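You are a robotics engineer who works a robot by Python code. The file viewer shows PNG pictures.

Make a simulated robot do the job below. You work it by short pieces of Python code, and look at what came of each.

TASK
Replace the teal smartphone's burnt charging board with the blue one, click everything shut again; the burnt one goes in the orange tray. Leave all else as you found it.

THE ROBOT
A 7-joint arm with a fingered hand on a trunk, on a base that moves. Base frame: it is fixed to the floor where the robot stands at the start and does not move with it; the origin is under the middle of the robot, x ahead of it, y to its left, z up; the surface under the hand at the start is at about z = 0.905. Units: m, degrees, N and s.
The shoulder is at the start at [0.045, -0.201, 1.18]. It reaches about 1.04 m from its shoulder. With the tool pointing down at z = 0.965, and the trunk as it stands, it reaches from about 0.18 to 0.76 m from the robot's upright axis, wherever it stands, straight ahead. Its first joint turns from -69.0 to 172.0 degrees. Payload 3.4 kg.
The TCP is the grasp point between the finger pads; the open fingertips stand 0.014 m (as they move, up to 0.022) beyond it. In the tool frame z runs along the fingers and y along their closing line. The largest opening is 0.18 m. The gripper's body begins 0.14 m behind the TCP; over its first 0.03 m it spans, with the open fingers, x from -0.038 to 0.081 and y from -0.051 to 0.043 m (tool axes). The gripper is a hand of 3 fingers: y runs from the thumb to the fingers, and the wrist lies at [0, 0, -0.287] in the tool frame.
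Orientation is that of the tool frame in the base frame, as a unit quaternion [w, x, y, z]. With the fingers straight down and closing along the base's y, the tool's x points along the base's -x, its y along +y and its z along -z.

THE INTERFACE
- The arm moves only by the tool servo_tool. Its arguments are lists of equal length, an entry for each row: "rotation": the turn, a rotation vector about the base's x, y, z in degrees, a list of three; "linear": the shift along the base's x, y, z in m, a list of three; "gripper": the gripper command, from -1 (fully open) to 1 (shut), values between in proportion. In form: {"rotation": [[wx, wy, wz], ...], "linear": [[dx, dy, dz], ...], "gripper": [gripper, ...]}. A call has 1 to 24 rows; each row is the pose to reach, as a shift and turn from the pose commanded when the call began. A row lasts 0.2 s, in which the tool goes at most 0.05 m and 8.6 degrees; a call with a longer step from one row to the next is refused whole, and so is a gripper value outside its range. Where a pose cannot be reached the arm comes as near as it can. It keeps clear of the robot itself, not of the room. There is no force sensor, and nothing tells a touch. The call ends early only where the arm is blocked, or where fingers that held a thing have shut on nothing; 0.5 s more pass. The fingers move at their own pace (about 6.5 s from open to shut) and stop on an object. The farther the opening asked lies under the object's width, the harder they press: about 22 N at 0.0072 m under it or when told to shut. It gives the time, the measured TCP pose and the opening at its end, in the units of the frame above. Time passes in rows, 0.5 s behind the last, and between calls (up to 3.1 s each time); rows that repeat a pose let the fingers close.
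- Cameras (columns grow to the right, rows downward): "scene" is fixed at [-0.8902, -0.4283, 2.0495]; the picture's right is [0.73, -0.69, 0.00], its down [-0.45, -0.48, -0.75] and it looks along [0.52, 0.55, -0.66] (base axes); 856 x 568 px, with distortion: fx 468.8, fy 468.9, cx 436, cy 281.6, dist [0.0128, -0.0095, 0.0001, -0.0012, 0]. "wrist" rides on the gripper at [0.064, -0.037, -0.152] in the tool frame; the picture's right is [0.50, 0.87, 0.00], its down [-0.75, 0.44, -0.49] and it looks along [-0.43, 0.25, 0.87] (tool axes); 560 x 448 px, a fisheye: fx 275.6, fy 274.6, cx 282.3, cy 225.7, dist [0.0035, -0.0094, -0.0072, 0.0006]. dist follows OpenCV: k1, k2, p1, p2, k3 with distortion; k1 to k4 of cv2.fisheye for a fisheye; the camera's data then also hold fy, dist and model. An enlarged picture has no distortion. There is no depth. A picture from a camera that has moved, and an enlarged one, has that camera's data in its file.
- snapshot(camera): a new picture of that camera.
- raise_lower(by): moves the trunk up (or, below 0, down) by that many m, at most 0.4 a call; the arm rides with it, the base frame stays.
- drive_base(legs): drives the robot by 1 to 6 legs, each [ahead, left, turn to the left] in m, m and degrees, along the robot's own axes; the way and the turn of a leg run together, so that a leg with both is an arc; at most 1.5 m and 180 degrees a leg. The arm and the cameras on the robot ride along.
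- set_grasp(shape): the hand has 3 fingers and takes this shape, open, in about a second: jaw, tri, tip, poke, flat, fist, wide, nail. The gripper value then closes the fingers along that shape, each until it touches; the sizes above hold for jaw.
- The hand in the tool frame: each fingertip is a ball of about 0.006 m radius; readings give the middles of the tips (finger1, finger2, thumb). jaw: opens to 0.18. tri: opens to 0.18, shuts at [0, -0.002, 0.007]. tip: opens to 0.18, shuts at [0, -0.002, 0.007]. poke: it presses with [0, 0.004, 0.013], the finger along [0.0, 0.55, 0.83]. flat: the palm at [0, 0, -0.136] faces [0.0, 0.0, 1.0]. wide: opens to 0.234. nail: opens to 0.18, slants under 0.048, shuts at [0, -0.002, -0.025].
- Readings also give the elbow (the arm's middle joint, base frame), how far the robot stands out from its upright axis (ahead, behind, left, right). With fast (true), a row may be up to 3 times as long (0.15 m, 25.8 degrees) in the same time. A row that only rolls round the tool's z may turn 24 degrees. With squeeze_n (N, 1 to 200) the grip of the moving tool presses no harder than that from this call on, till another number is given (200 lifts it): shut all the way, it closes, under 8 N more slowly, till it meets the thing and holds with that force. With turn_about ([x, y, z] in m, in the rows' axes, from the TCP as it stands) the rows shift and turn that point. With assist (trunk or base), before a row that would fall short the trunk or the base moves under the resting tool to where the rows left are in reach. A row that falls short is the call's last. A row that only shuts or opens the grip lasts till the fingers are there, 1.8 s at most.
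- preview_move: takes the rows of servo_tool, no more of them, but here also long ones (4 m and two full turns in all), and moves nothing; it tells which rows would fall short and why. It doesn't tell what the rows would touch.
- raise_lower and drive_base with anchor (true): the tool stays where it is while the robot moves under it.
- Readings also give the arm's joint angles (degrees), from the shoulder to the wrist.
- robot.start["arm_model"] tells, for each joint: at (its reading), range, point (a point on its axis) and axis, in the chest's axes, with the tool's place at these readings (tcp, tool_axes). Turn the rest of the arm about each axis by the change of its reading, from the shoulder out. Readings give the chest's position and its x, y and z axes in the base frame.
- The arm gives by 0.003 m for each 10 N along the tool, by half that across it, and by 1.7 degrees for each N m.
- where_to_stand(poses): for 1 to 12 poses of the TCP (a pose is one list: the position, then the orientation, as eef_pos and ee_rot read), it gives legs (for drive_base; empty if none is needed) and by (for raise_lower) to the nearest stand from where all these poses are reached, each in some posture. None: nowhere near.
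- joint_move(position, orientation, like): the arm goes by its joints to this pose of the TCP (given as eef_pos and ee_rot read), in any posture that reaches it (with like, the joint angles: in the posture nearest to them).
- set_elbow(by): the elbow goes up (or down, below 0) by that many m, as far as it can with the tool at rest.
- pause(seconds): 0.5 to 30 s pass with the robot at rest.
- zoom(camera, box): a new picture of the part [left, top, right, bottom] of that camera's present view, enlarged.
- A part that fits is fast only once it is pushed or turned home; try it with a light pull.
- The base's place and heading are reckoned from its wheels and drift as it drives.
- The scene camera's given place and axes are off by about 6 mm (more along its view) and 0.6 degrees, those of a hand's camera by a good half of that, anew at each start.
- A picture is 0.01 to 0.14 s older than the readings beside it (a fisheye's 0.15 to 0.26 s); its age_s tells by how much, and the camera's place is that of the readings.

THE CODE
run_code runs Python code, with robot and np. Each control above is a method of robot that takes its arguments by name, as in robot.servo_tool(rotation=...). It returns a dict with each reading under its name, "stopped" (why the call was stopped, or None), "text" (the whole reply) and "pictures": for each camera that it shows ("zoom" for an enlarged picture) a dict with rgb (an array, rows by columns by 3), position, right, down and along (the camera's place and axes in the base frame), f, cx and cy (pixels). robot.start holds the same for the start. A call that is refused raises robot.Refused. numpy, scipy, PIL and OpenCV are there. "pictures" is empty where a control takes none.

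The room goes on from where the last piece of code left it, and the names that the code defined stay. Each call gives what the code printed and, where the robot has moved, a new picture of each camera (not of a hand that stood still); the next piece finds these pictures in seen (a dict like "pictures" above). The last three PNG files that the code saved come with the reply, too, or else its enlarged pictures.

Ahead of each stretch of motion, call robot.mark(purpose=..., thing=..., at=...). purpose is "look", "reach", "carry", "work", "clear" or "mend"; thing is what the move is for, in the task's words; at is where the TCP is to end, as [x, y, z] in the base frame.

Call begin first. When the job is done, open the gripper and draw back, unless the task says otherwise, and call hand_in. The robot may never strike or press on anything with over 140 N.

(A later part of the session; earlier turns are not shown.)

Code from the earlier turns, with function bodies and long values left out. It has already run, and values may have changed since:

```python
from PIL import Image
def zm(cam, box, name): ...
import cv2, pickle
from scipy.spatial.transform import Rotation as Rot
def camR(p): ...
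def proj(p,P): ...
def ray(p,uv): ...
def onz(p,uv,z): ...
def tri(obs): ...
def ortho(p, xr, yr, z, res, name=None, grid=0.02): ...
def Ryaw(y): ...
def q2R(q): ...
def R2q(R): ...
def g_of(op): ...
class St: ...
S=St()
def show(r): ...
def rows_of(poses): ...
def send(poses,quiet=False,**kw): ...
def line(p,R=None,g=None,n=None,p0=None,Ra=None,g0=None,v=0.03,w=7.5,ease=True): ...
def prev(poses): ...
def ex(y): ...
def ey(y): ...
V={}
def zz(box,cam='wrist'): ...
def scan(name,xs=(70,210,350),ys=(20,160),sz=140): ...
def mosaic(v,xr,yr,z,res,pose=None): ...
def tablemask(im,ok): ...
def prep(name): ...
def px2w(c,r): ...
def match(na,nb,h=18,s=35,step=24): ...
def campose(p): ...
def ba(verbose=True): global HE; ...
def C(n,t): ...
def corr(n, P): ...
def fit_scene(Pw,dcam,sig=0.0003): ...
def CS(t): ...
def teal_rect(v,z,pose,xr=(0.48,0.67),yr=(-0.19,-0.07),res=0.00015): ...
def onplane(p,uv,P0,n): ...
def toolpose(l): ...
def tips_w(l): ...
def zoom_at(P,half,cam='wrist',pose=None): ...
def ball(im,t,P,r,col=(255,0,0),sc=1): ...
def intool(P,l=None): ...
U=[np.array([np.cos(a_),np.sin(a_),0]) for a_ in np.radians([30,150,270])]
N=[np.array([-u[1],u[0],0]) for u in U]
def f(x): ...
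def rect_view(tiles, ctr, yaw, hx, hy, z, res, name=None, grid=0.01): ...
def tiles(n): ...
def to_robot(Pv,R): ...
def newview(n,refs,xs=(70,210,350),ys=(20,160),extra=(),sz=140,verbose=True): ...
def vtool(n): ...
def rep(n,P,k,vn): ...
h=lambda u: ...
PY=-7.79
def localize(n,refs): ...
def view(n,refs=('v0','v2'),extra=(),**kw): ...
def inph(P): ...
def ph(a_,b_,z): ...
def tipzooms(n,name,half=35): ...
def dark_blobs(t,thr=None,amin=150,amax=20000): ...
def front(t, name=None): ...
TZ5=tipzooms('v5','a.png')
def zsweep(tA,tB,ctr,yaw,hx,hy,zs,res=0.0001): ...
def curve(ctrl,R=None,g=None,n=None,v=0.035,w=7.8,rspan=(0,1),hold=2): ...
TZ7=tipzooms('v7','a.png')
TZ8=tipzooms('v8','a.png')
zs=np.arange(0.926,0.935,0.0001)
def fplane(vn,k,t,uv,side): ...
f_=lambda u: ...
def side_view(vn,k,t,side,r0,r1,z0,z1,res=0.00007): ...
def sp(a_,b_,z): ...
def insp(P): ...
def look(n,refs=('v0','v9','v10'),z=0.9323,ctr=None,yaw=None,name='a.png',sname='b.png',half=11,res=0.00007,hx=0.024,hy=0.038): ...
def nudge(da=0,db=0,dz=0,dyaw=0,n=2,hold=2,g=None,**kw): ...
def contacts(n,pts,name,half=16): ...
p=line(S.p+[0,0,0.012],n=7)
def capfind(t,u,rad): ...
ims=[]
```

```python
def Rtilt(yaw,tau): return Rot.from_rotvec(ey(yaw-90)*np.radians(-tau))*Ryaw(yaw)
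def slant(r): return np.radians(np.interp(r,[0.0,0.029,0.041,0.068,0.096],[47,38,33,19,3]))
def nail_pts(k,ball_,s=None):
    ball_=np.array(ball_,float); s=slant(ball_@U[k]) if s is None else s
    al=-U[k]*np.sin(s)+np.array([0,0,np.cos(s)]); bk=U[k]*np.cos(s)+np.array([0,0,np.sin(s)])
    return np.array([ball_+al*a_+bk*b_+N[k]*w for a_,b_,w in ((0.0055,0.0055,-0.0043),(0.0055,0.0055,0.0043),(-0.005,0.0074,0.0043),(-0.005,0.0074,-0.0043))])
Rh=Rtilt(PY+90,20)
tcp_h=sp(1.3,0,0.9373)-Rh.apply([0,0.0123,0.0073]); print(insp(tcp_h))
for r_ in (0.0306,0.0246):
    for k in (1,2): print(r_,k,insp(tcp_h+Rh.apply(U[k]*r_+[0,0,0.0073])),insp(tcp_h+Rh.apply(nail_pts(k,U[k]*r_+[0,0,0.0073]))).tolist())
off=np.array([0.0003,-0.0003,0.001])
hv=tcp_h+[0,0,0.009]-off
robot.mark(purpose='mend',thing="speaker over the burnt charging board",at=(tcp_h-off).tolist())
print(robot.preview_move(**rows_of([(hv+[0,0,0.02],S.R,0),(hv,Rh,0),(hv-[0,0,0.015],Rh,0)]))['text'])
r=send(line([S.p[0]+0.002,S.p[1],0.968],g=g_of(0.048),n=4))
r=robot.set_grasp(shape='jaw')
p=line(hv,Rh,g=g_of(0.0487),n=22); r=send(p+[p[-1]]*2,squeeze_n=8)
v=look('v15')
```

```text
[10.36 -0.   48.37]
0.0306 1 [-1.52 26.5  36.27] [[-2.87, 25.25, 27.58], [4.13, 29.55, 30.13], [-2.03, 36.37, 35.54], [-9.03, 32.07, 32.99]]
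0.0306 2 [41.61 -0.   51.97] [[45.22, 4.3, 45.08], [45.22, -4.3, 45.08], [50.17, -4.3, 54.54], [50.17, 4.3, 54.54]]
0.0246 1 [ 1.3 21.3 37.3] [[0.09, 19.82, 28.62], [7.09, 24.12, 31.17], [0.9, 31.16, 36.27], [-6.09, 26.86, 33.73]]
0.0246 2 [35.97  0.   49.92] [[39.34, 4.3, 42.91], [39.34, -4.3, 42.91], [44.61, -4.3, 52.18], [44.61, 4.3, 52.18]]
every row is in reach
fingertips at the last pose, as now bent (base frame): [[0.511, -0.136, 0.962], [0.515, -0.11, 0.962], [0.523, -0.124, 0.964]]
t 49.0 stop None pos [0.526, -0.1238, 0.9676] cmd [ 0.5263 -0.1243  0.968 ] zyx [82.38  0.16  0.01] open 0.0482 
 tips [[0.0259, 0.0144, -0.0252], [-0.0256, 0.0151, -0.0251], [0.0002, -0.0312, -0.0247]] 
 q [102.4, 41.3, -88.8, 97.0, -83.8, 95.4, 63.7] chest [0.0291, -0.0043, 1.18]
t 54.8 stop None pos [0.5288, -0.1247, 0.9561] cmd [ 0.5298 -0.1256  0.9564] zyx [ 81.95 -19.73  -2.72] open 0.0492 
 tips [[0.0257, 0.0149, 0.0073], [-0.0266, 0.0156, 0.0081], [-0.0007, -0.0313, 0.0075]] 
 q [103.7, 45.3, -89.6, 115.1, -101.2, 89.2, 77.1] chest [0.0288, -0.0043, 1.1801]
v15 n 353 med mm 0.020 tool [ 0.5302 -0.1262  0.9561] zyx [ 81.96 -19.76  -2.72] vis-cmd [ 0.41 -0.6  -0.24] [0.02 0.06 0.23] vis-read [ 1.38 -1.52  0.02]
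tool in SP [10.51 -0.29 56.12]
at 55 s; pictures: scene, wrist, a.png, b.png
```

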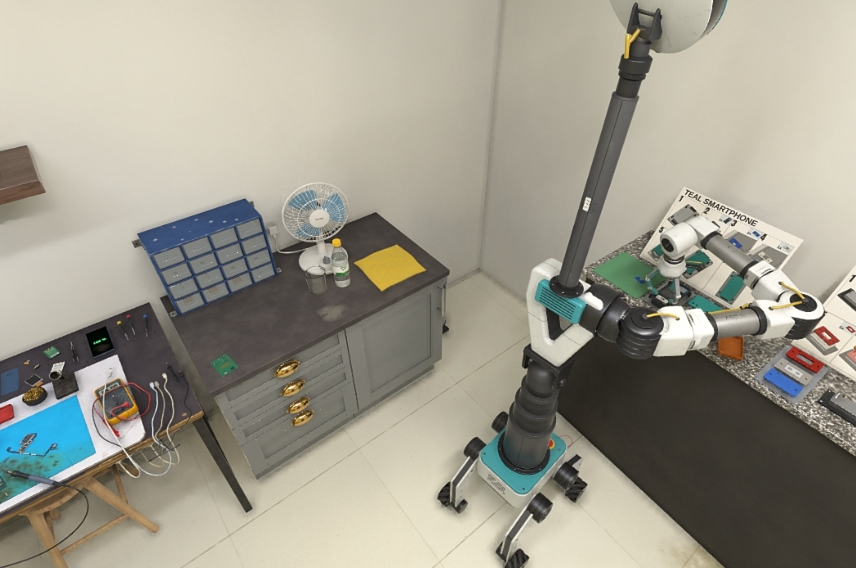

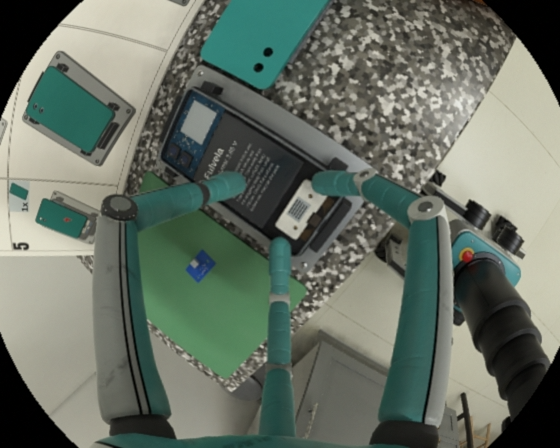

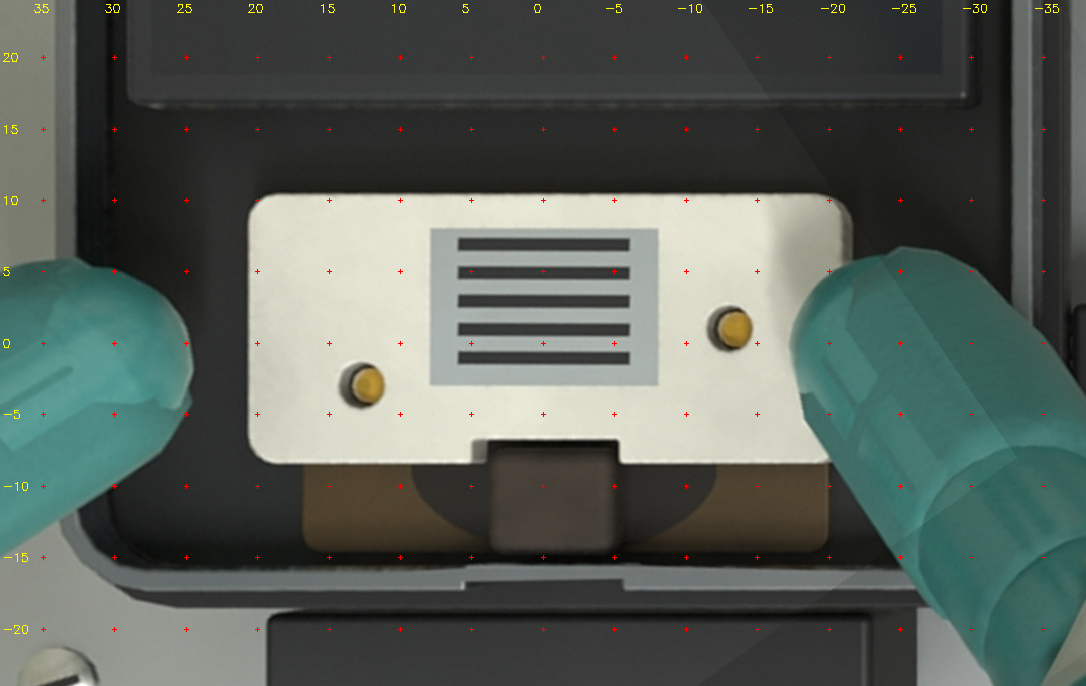

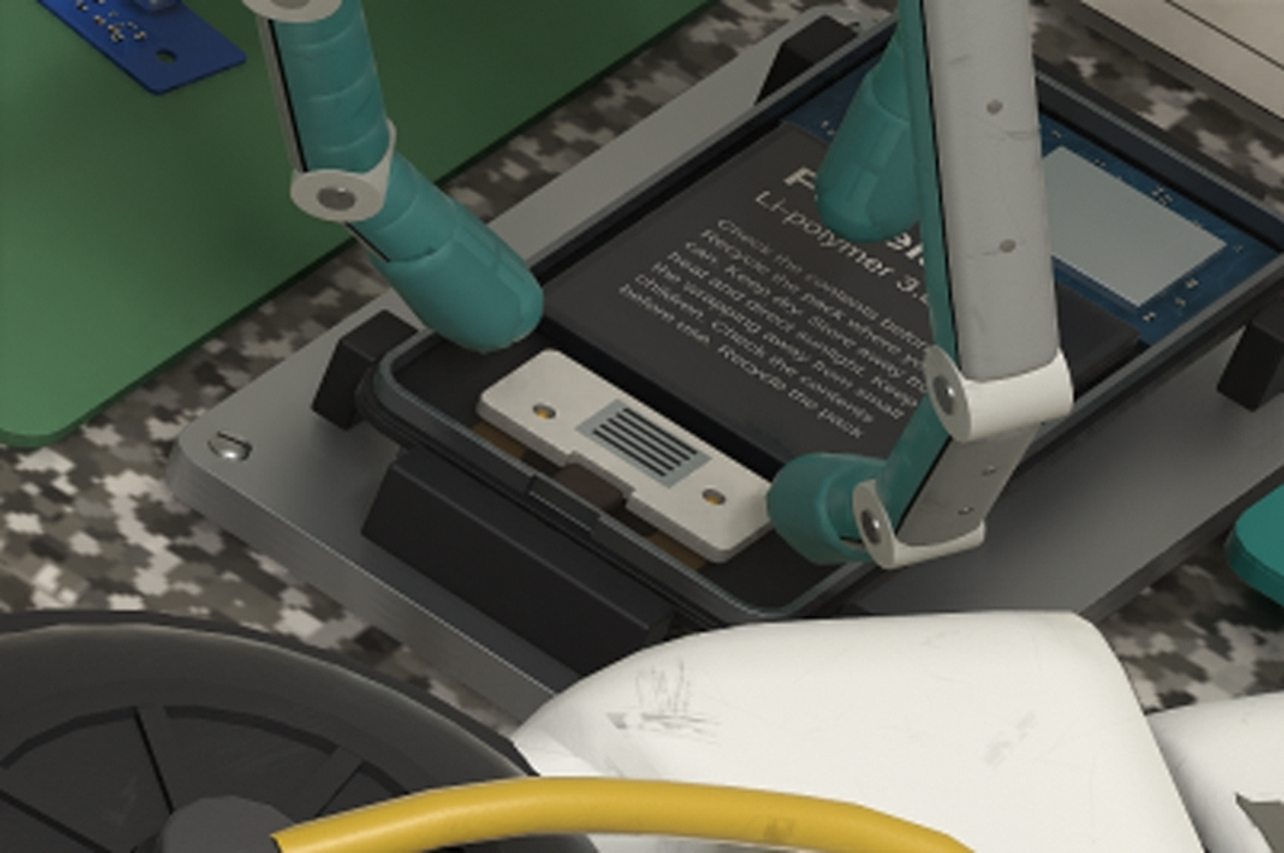

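```python
def overlay(n,name,balls=None,ks=(1,2,0),half=16):
    pv,Rv=vtool(n); imw=[];ims=[]
    for k in ks:
        bl=np.array(S.last['fingertips'][k]) if balls is None else balls[k]
        P=pv+Rv.apply(bl); Q=pv+Rv.apply(nail_pts(k,bl,np.radians(72) if bl[2]<-0.015 else None)); print(k,'ball',insp(P),'nail',insp(Q[:2]).tolist())
        tw=zoom_at(P-[0,0,0.003],half,'wrist',V[n]['pose']); o=tw['rgb'].copy(); ball(o,tw,P,0.00625); cv2.polylines(o,[np.round(proj(tw,Q)).astype(np.int32)],True,(255,255,0),1,cv2.LINE_AA); imw.append(o)
        t=zoom_at(P,12,'scene'); u=proj(t,P-[0,0,0.003]).astype(int); t2=dict(t,cx=t['cx']-(u[0]-70)+0.375,cy=t['cy']-(u[1]-60)+0.375)
        o=cv2.resize(t['rgb'][u[1]-60:u[1]+60,u[0]-70:u[0]+70],None,fx=4,fy=4,interpolation=cv2.INTER_CUBIC); o=(255*(o/255.)**0.7).astype(np.uint8)
        ball(o,t2,P,0.00625,sc=4); cv2.polylines(o,[np.round(proj(t2,Q)*4).astype(np.int32)],True,(255,255,0),1,cv2.LINE_AA); ims.append(o)
    Image.fromarray(np.vstack([np.hstack(imw),np.hstack(ims)])).save(name)
overlay('v15','a.png',[U[k]*0.0306+[0,0,0.0073] for k in range(3)])
```

```text
1 ball [-1.49 26.17 44.05] nail [[-2.84, 24.91, 35.36], [4.14, 29.24, 37.9]]
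2 ball [41.77 -0.16 59.7 ] nail [[45.36, 4.15, 52.8], [45.39, -4.45, 52.8]]
0 ball [ -1.27 -26.83  44.04] nail [[4.38, -29.86, 37.88], [-2.64, -25.58, 35.34]]
at 55 s; pictures: a.png
```

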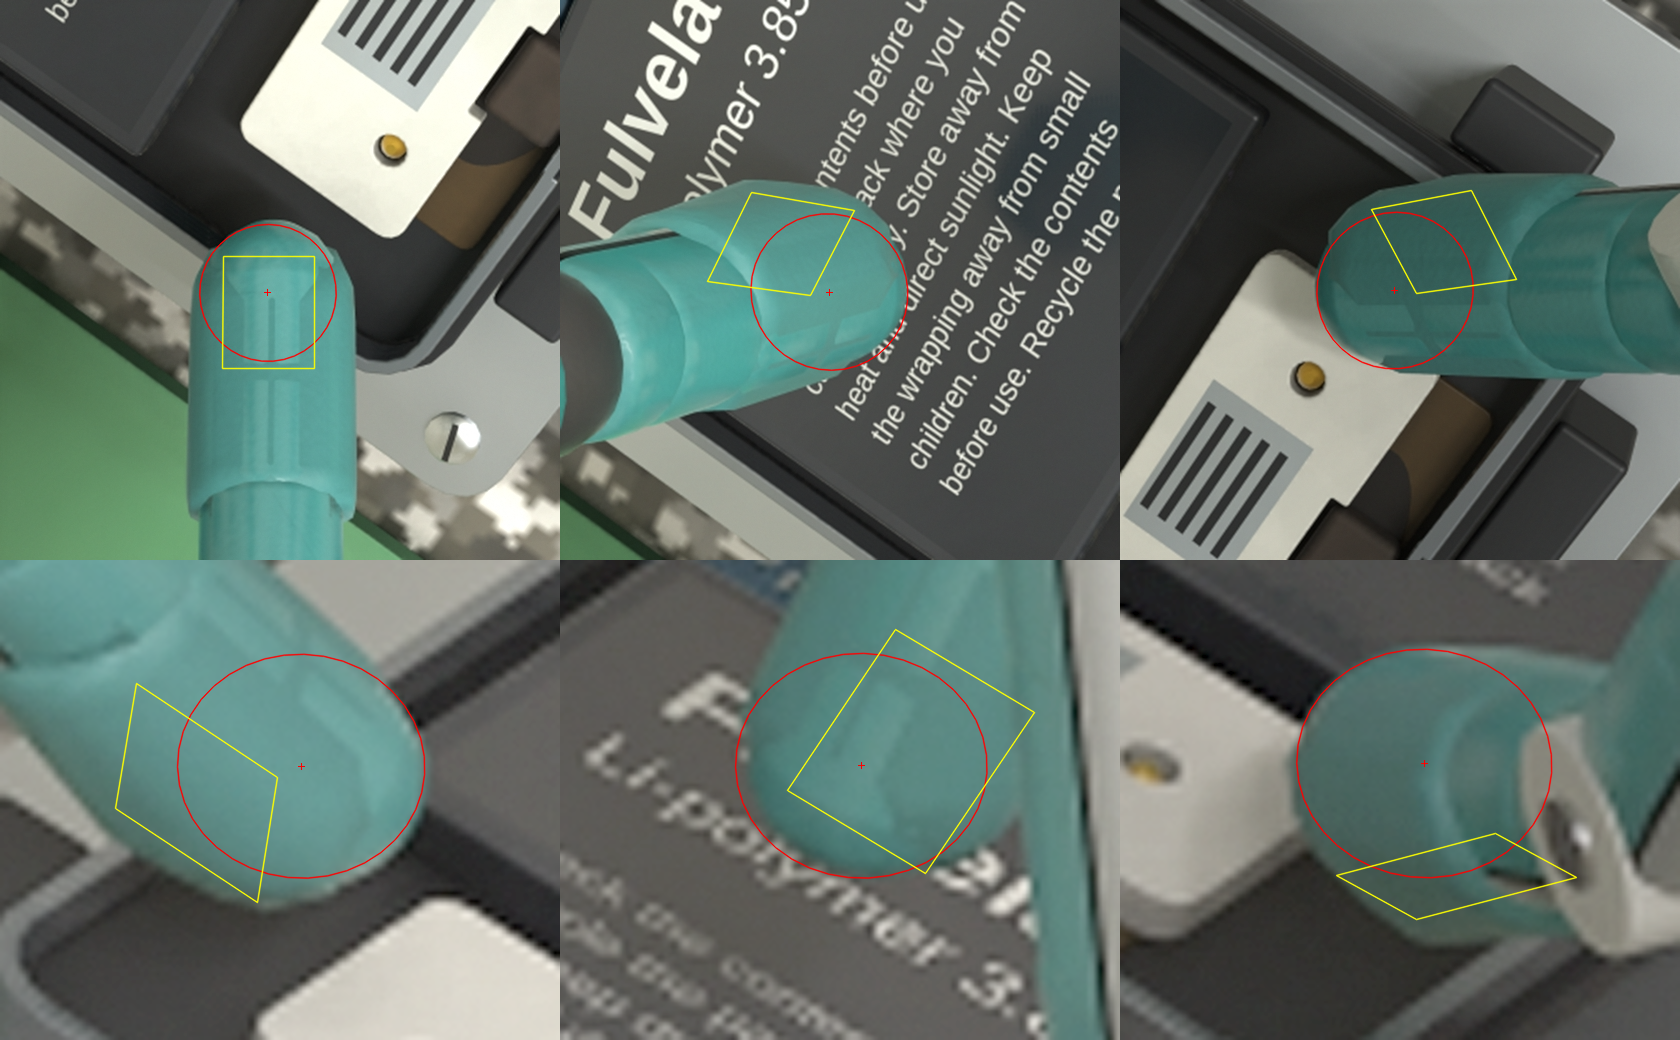

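```python
r=nudge(0,0.3,-8.3,n=4,hold=1)
v=view('v16a',refs=('v0','v15')); print(insp(vtool('v16a')[0]))
r=send([(S.p,S.R,1.0)]*2,squeeze_n=8)
v=look('v16',refs=('v0','v15')); overlay('v16','c.png')
```

```text
t 55.9 stop None pos [0.5288, -0.1244, 0.9491] cmd [ 0.5298 -0.1253  0.9481] zyx [ 81.95 -19.73  -2.72] open 0.0492 
 tips [[0.0257, 0.0149, 0.0073], [-0.0266, 0.0156, 0.0081], [-0.0007, -0.0313, 0.0075]] 
 q [103.0, 45.2, -89.9, 115.1, -102.0, 88.6, 77.4] chest [0.0288, -0.0044, 1.18]
v16a n 360 med mm 0.017 tool [ 0.5313 -0.1259  0.9492] zyx [ 81.96 -19.74  -2.71] vis-cmd [ 1.46 -0.59  1.14] [0.03 0.08 0.23] vis-read [ 2.46 -1.51  0.11]
[11.54  0.17 49.21]
t 61.3 stop None pos [0.5271, -0.1245, 0.9472] cmd [ 0.5298 -0.1253  0.9481] zyx [ 82.04 -19.48  -2.77] open 0.0188 
 tips [[0.0225, 0.011, 0.0068], [-0.0233, 0.0097, 0.0073], [-0.0006, 0.0055, 0.0024]] 
 q [102.9, 45.3, -90.0, 115.2, -101.8, 88.7, 77.4] chest [0.0282, -0.0036, 1.1812]
v16 n 360 med mm 0.017 tool [ 0.5288 -0.1255  0.9472] zyx [ 82.01 -19.51  -2.69] vis-cmd [-1.01 -0.14 -0.82] [0.03 0.31 0.26] vis-read [ 1.7  -0.96  0.04]
tool in SP [ 9.05  0.28 47.24]
1 ball [ 2.26 23.55 37.1 ] nail [[1.0, 22.07, 28.43], [8.0, 26.4, 30.94]]
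2 ball [ 4.67  0.86 43.13] nail [[7.02, 5.17, 35.72], [7.05, -3.43, 35.72]]
0 ball [  1.08 -22.26  37.14] nail [[6.84, -25.06, 30.98], [-0.19, -20.79, 28.47]]
at 65 s; pictures: scene, wrist, a.png, b.png, c.png
```

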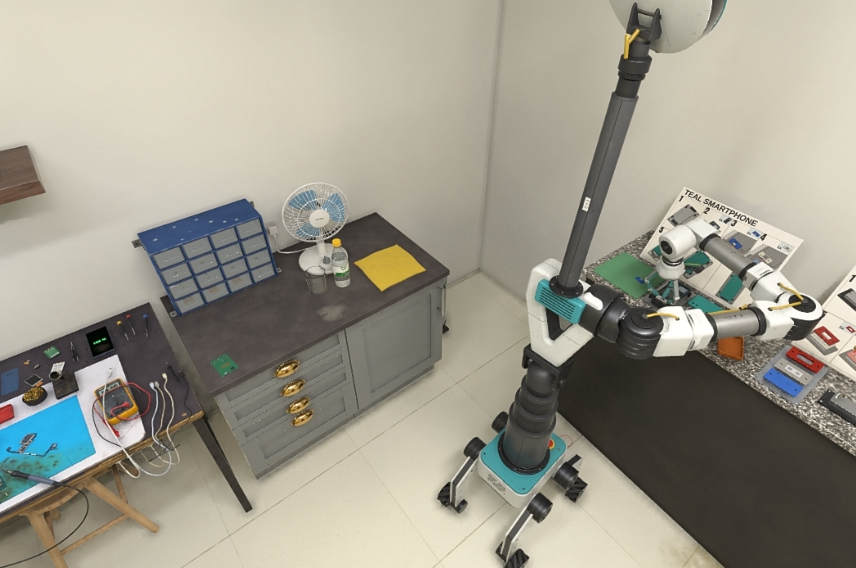

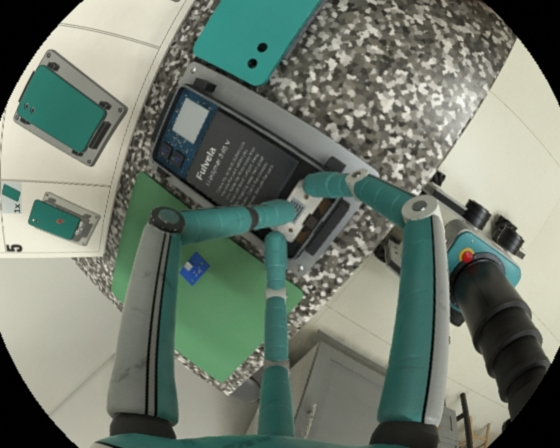

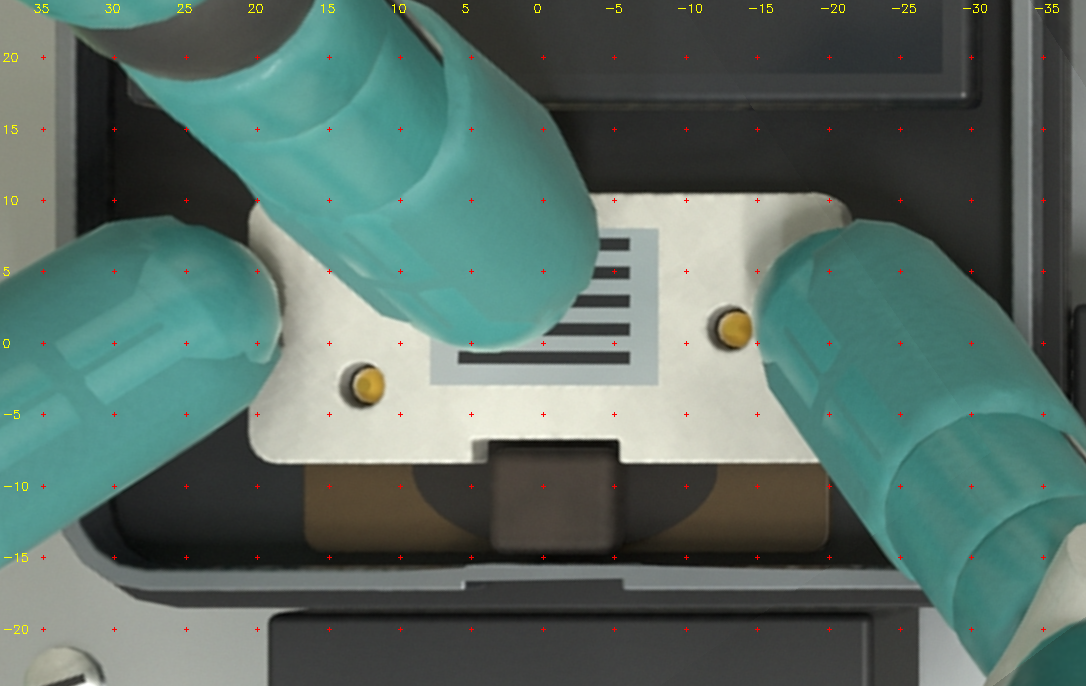

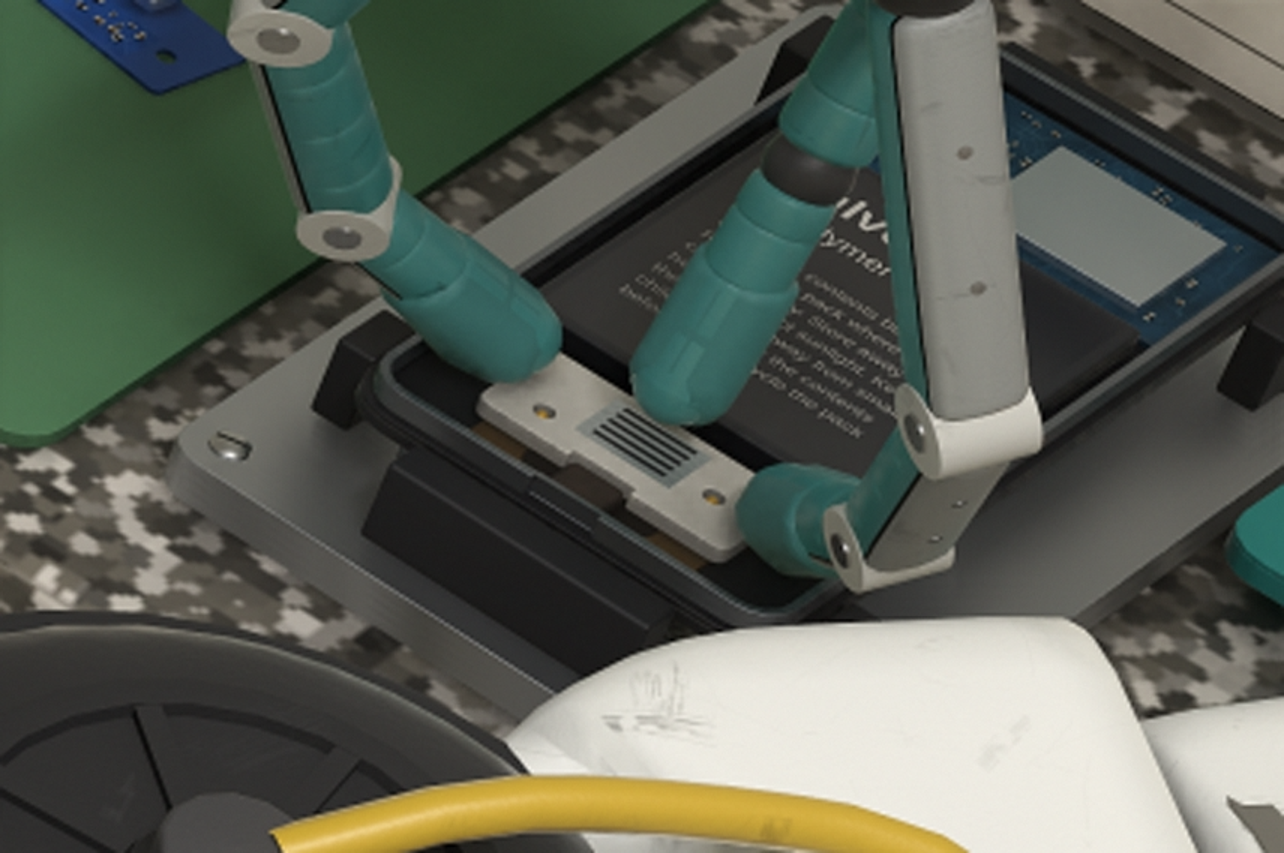

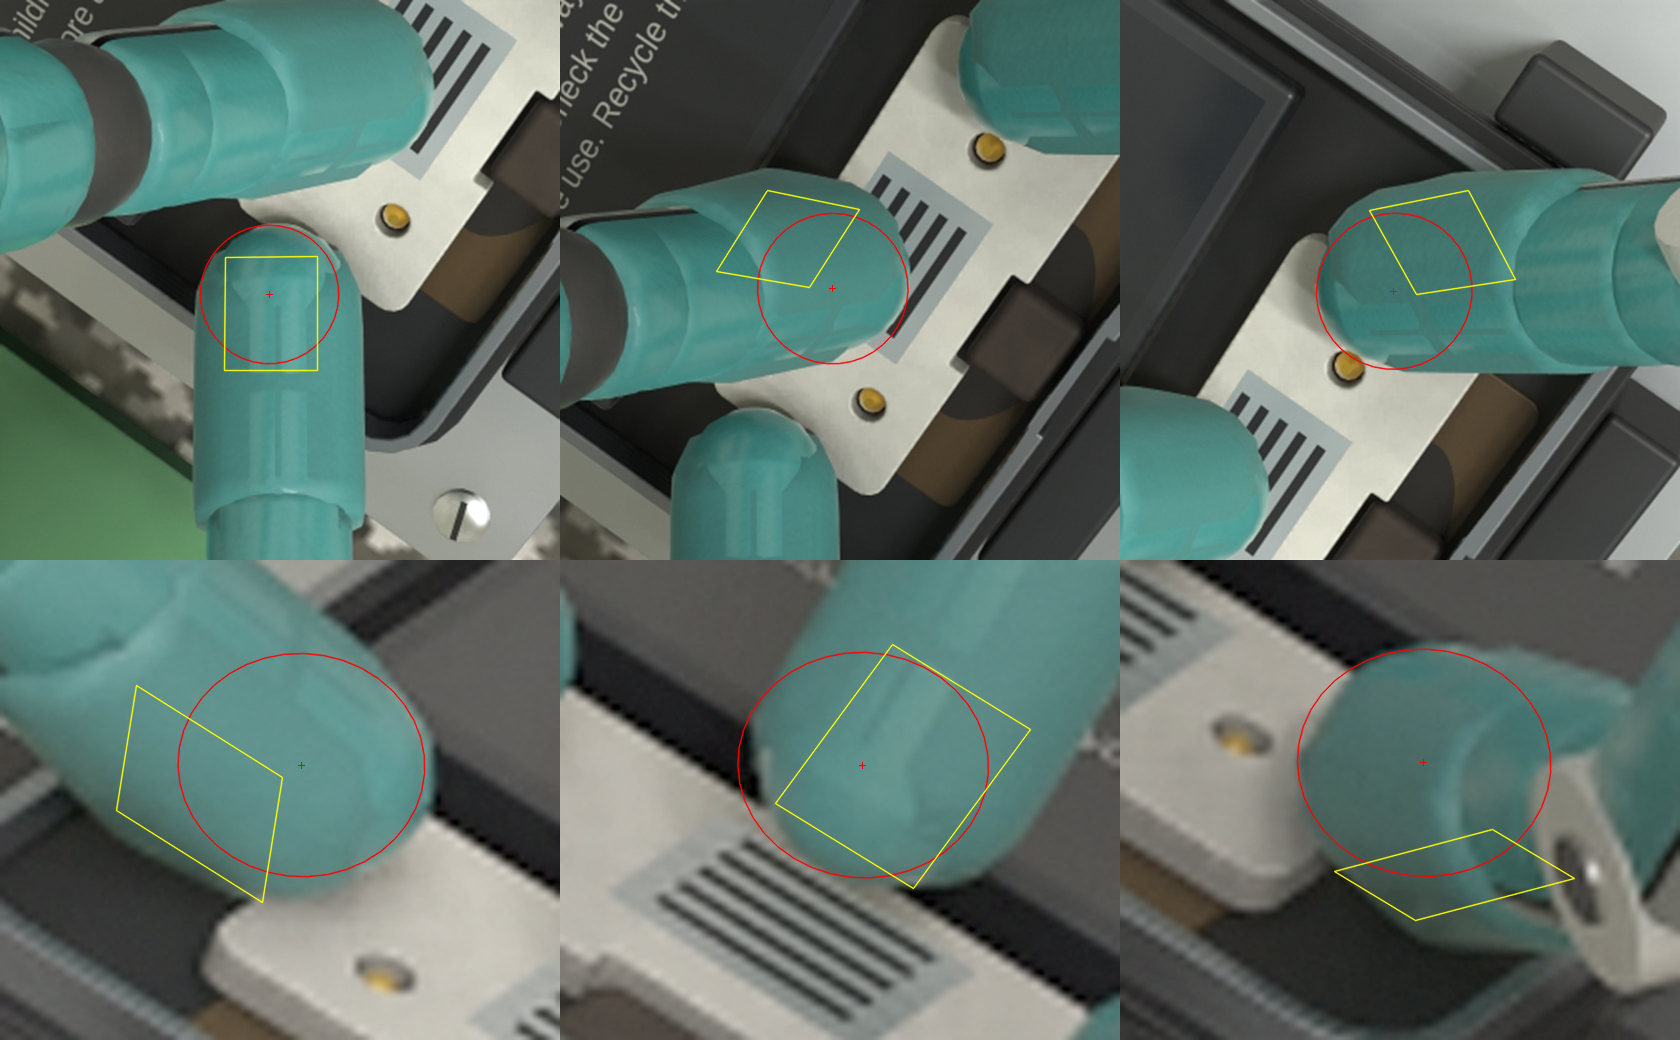

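```python
r=nudge(0,0,-2.5,n=3,hold=2,squeeze_n=11)
v=look('v17',refs=('v0','v15')); overlay('v17','c.png')
```

```text
t 68.0 stop None pos [0.5259, -0.124, 0.947] cmd [ 0.5298 -0.1253  0.9456] zyx [ 82.21 -19.32  -2.73] open 0.0175 
 tips [[0.0235, 0.0082, 0.0061], [-0.0224, 0.0091, 0.0054], [-0.0002, 0.0096, 0.0007]] 
 q [102.7, 45.4, -90.0, 115.3, -101.9, 88.5, 77.3] chest [0.0265, -0.0038, 1.1808]
v17 n 353 med mm 0.021 tool [ 0.5275 -0.1254  0.9464] zyx [ 82.11 -19.46  -2.6 ] vis-cmd [-2.3  -0.04  0.82] [0.09 0.36 0.36] vis-read [ 1.61 -1.36 -0.61]
tool in SP [ 7.75  0.21 46.39]
1 ball [ 0.86 22.57 38.26] nail [[-0.39, 21.06, 29.59], [6.6, 25.4, 32.1]]
2 ball [-1.06  0.35 42.5 ] nail [[1.27, 4.68, 35.1], [1.33, -3.92, 35.09]]
0 ball [  2.23 -23.32  37.87] nail [[7.99, -26.09, 31.7], [0.95, -21.83, 29.2]]
at 72 s; pictures: scene, wrist, a.png, b.png, c.png
```

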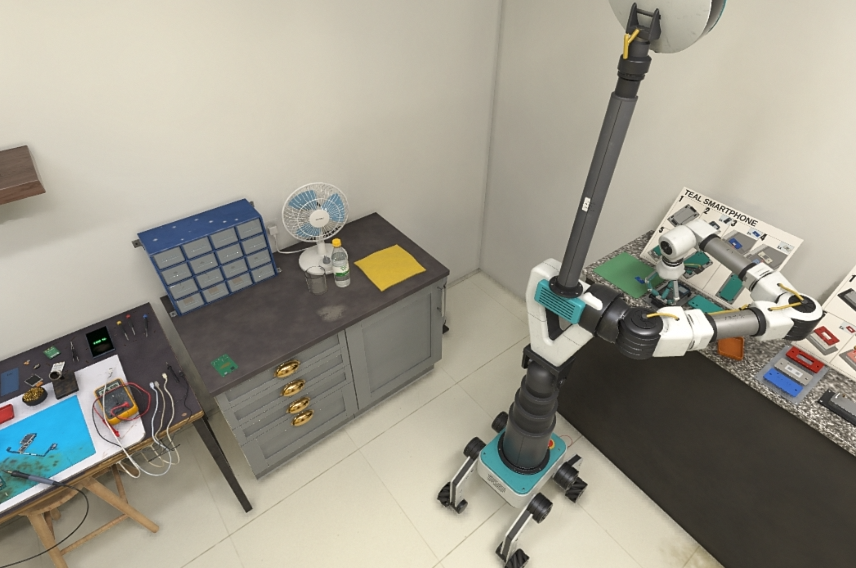

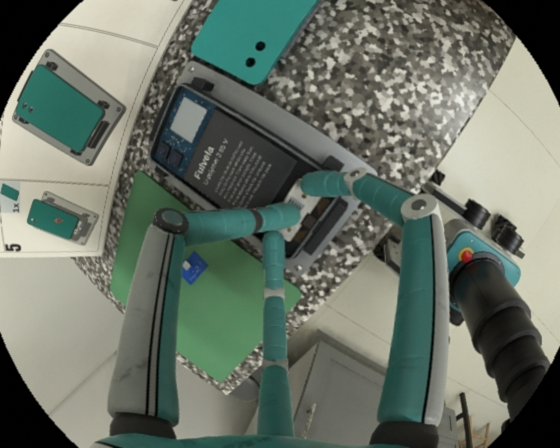

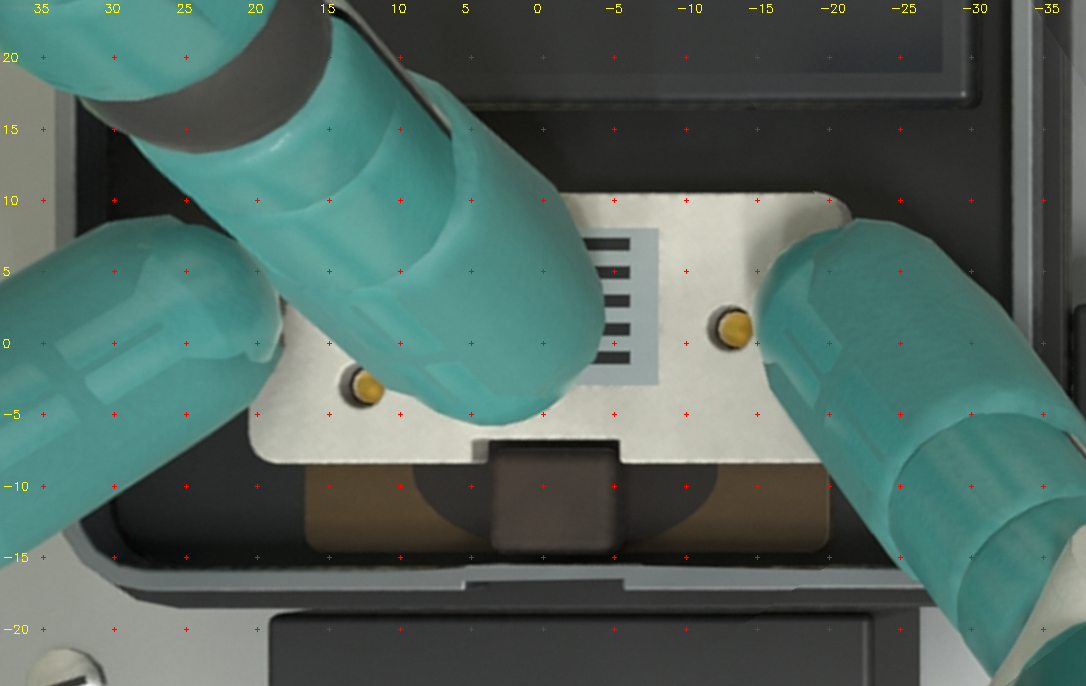

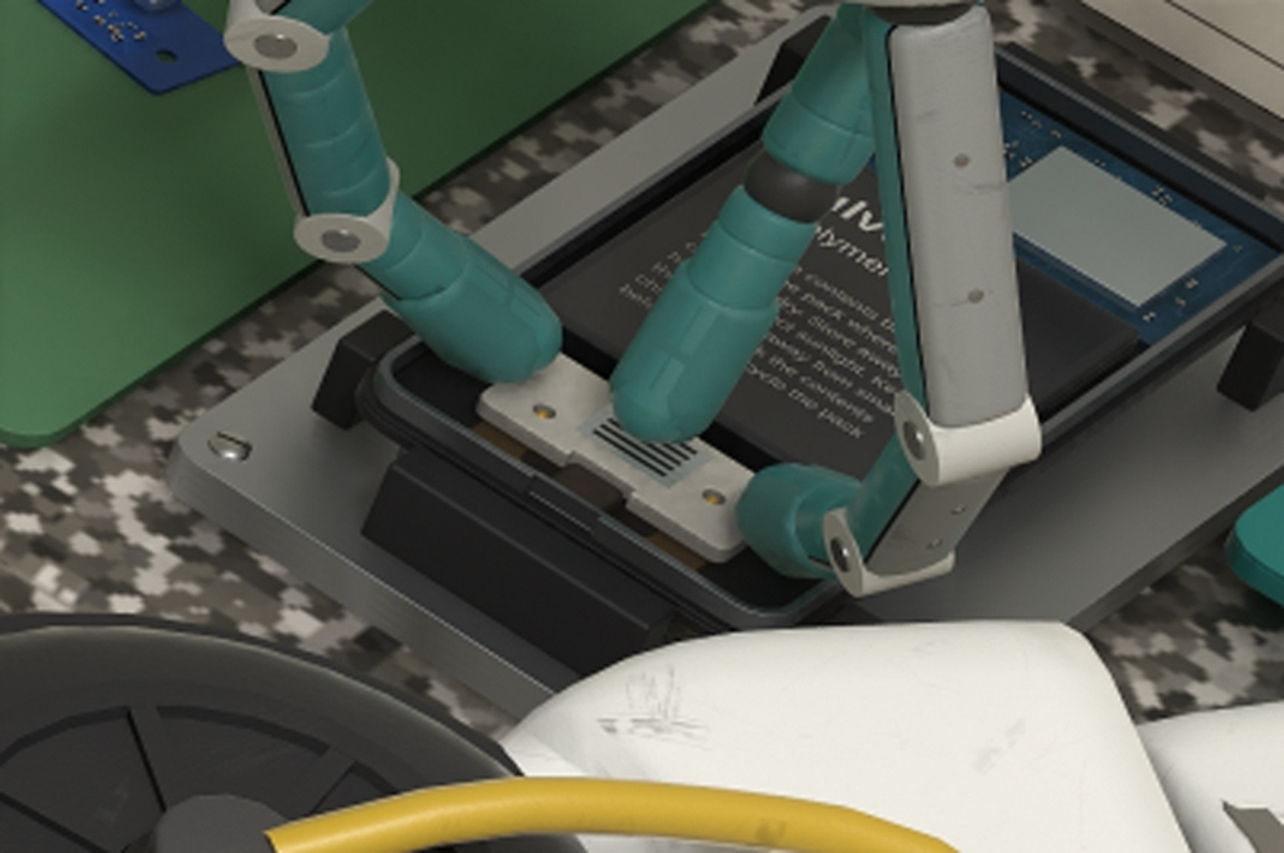

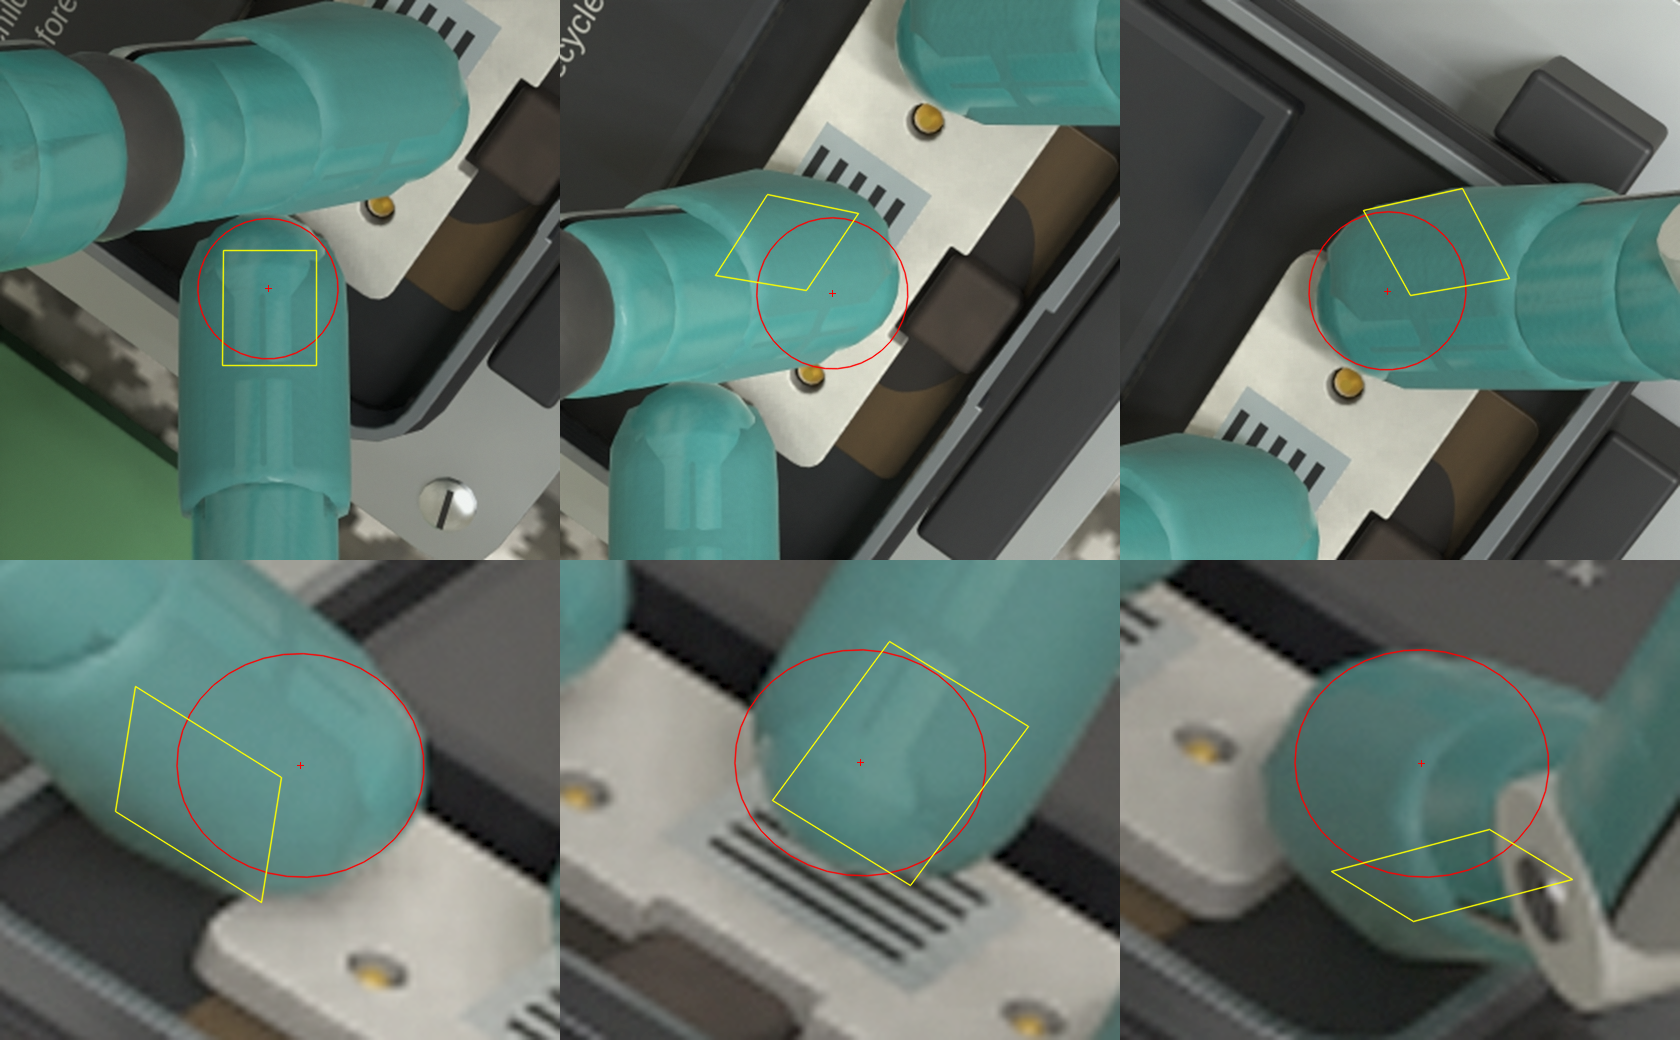

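```python
robot.mark(purpose='work',thing="speaker over the burnt charging board",at=(S.p-0.006*ex(PY)+[0,0,0.015]).tolist())
r=nudge(-6,0,-0.5,n=4,hold=2)
v=look('v18',refs=('v0','v15'))
```

```text
t 73.2 stop None pos [0.5222, -0.1239, 0.9465] cmd [ 0.5239 -0.1245  0.9451] zyx [ 81.94 -19.65  -2.8 ] open 0.0166 
 tips [[0.0219, 0.0069, 0.0062], [-0.0226, 0.0057, 0.0064], [-0.0002, 0.0096, 0.0007]] 
 q [103.5, 45.4, -90.9, 116.1, -101.9, 88.2, 78.4] chest [0.0301, -0.0047, 1.1809]
v18 n 354 med mm 0.019 tool [ 0.5249 -0.1251  0.9454] zyx [ 81.95 -19.69  -2.72] vis-cmd [ 1.06 -0.61  0.36] [0.03 0.13 0.22] vis-read [ 2.73 -1.22 -1.08]
tool in SP [ 5.16  0.1  45.42]
at 76 s; pictures: scene, wrist, a.png, b.png
```

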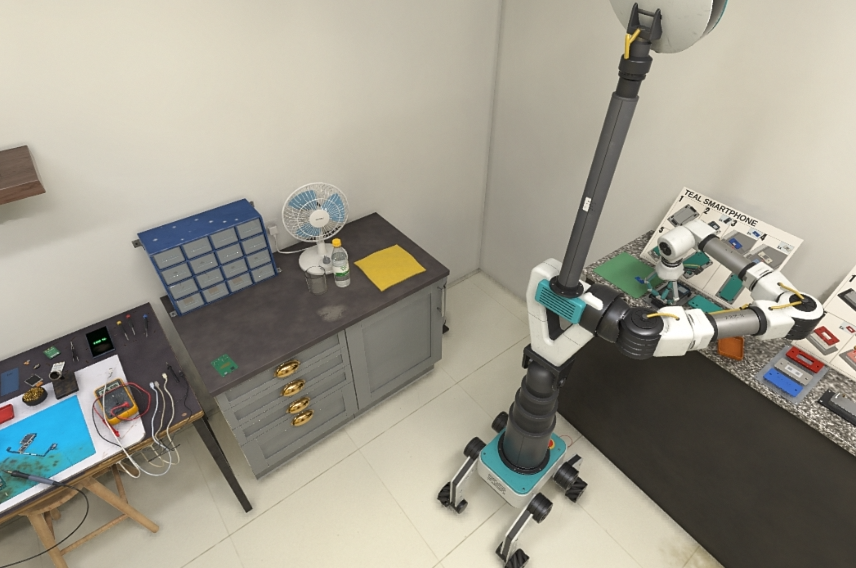

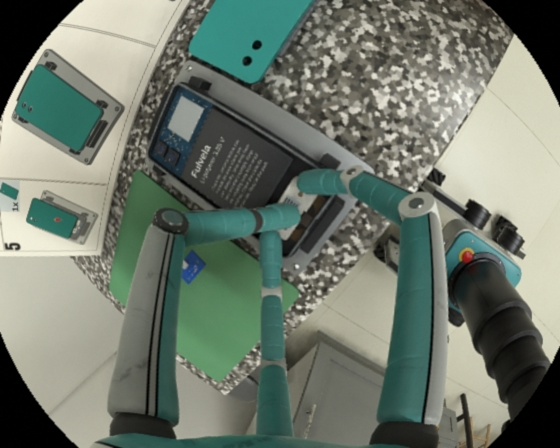

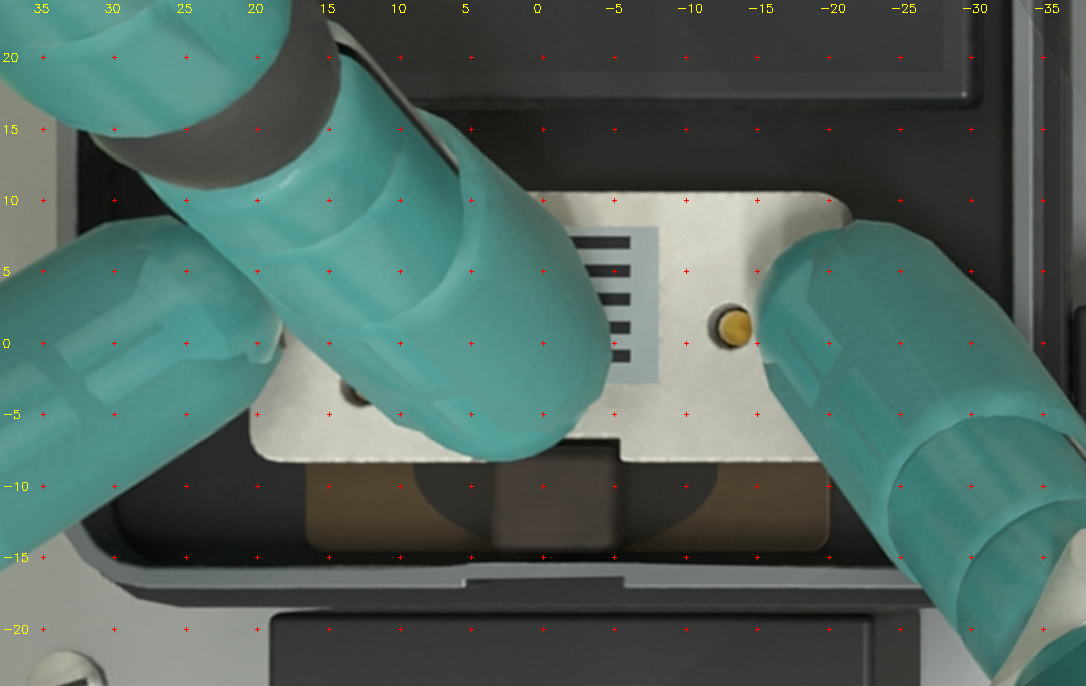

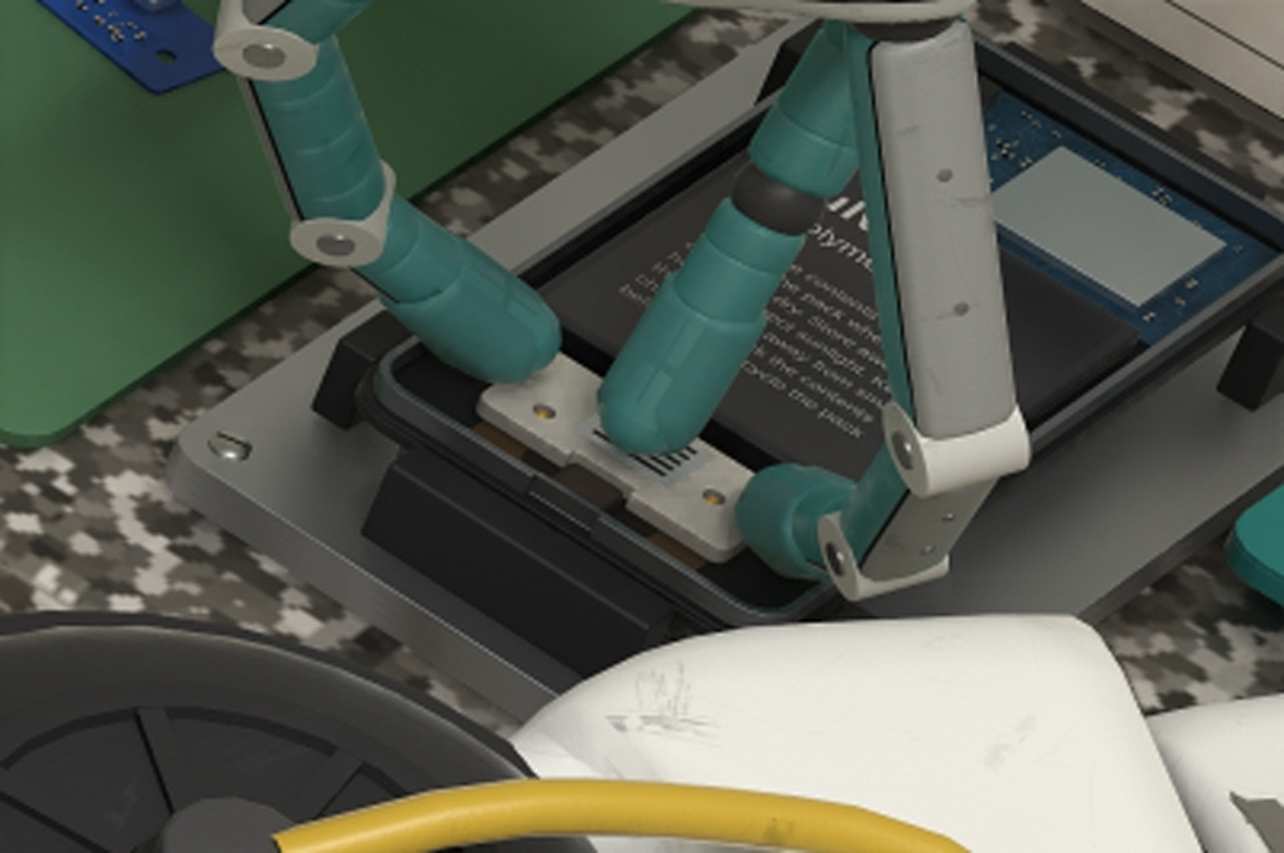

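```python
spk_grip=dict(cmd=S.p.copy(),R=S.R,vis=vtool('v18'))
r=nudge(0,0,14,n=9,hold=2)
v=look('v19',refs=('v0','v15'),z=0.9453)
```

```text
t 79.9 stop None pos [0.5233, -0.1241, 0.9582] cmd [ 0.5239 -0.1245  0.9591] zyx [ 81.94 -19.65  -2.8 ] open 0.0164 
 tips [[0.0229, 0.006, 0.0062], [-0.0226, 0.0057, 0.0064], [-0.0002, 0.0096, 0.0007]] 
 q [104.5, 45.3, -90.0, 115.9, -100.6, 89.2, 78.0] chest [0.0303, -0.0048, 1.1809]
v19 n 372 med mm 0.020 tool [ 0.5246 -0.125   0.9583] zyx [ 81.97 -19.76  -2.67] vis-cmd [ 0.73 -0.49 -0.75] [0.07 0.06 0.23] vis-read [ 1.3  -0.9   0.12]
tool in SP [ 4.81  0.17 58.32]
at 82 s; pictures: scene, wrist, a.png, b.png
```

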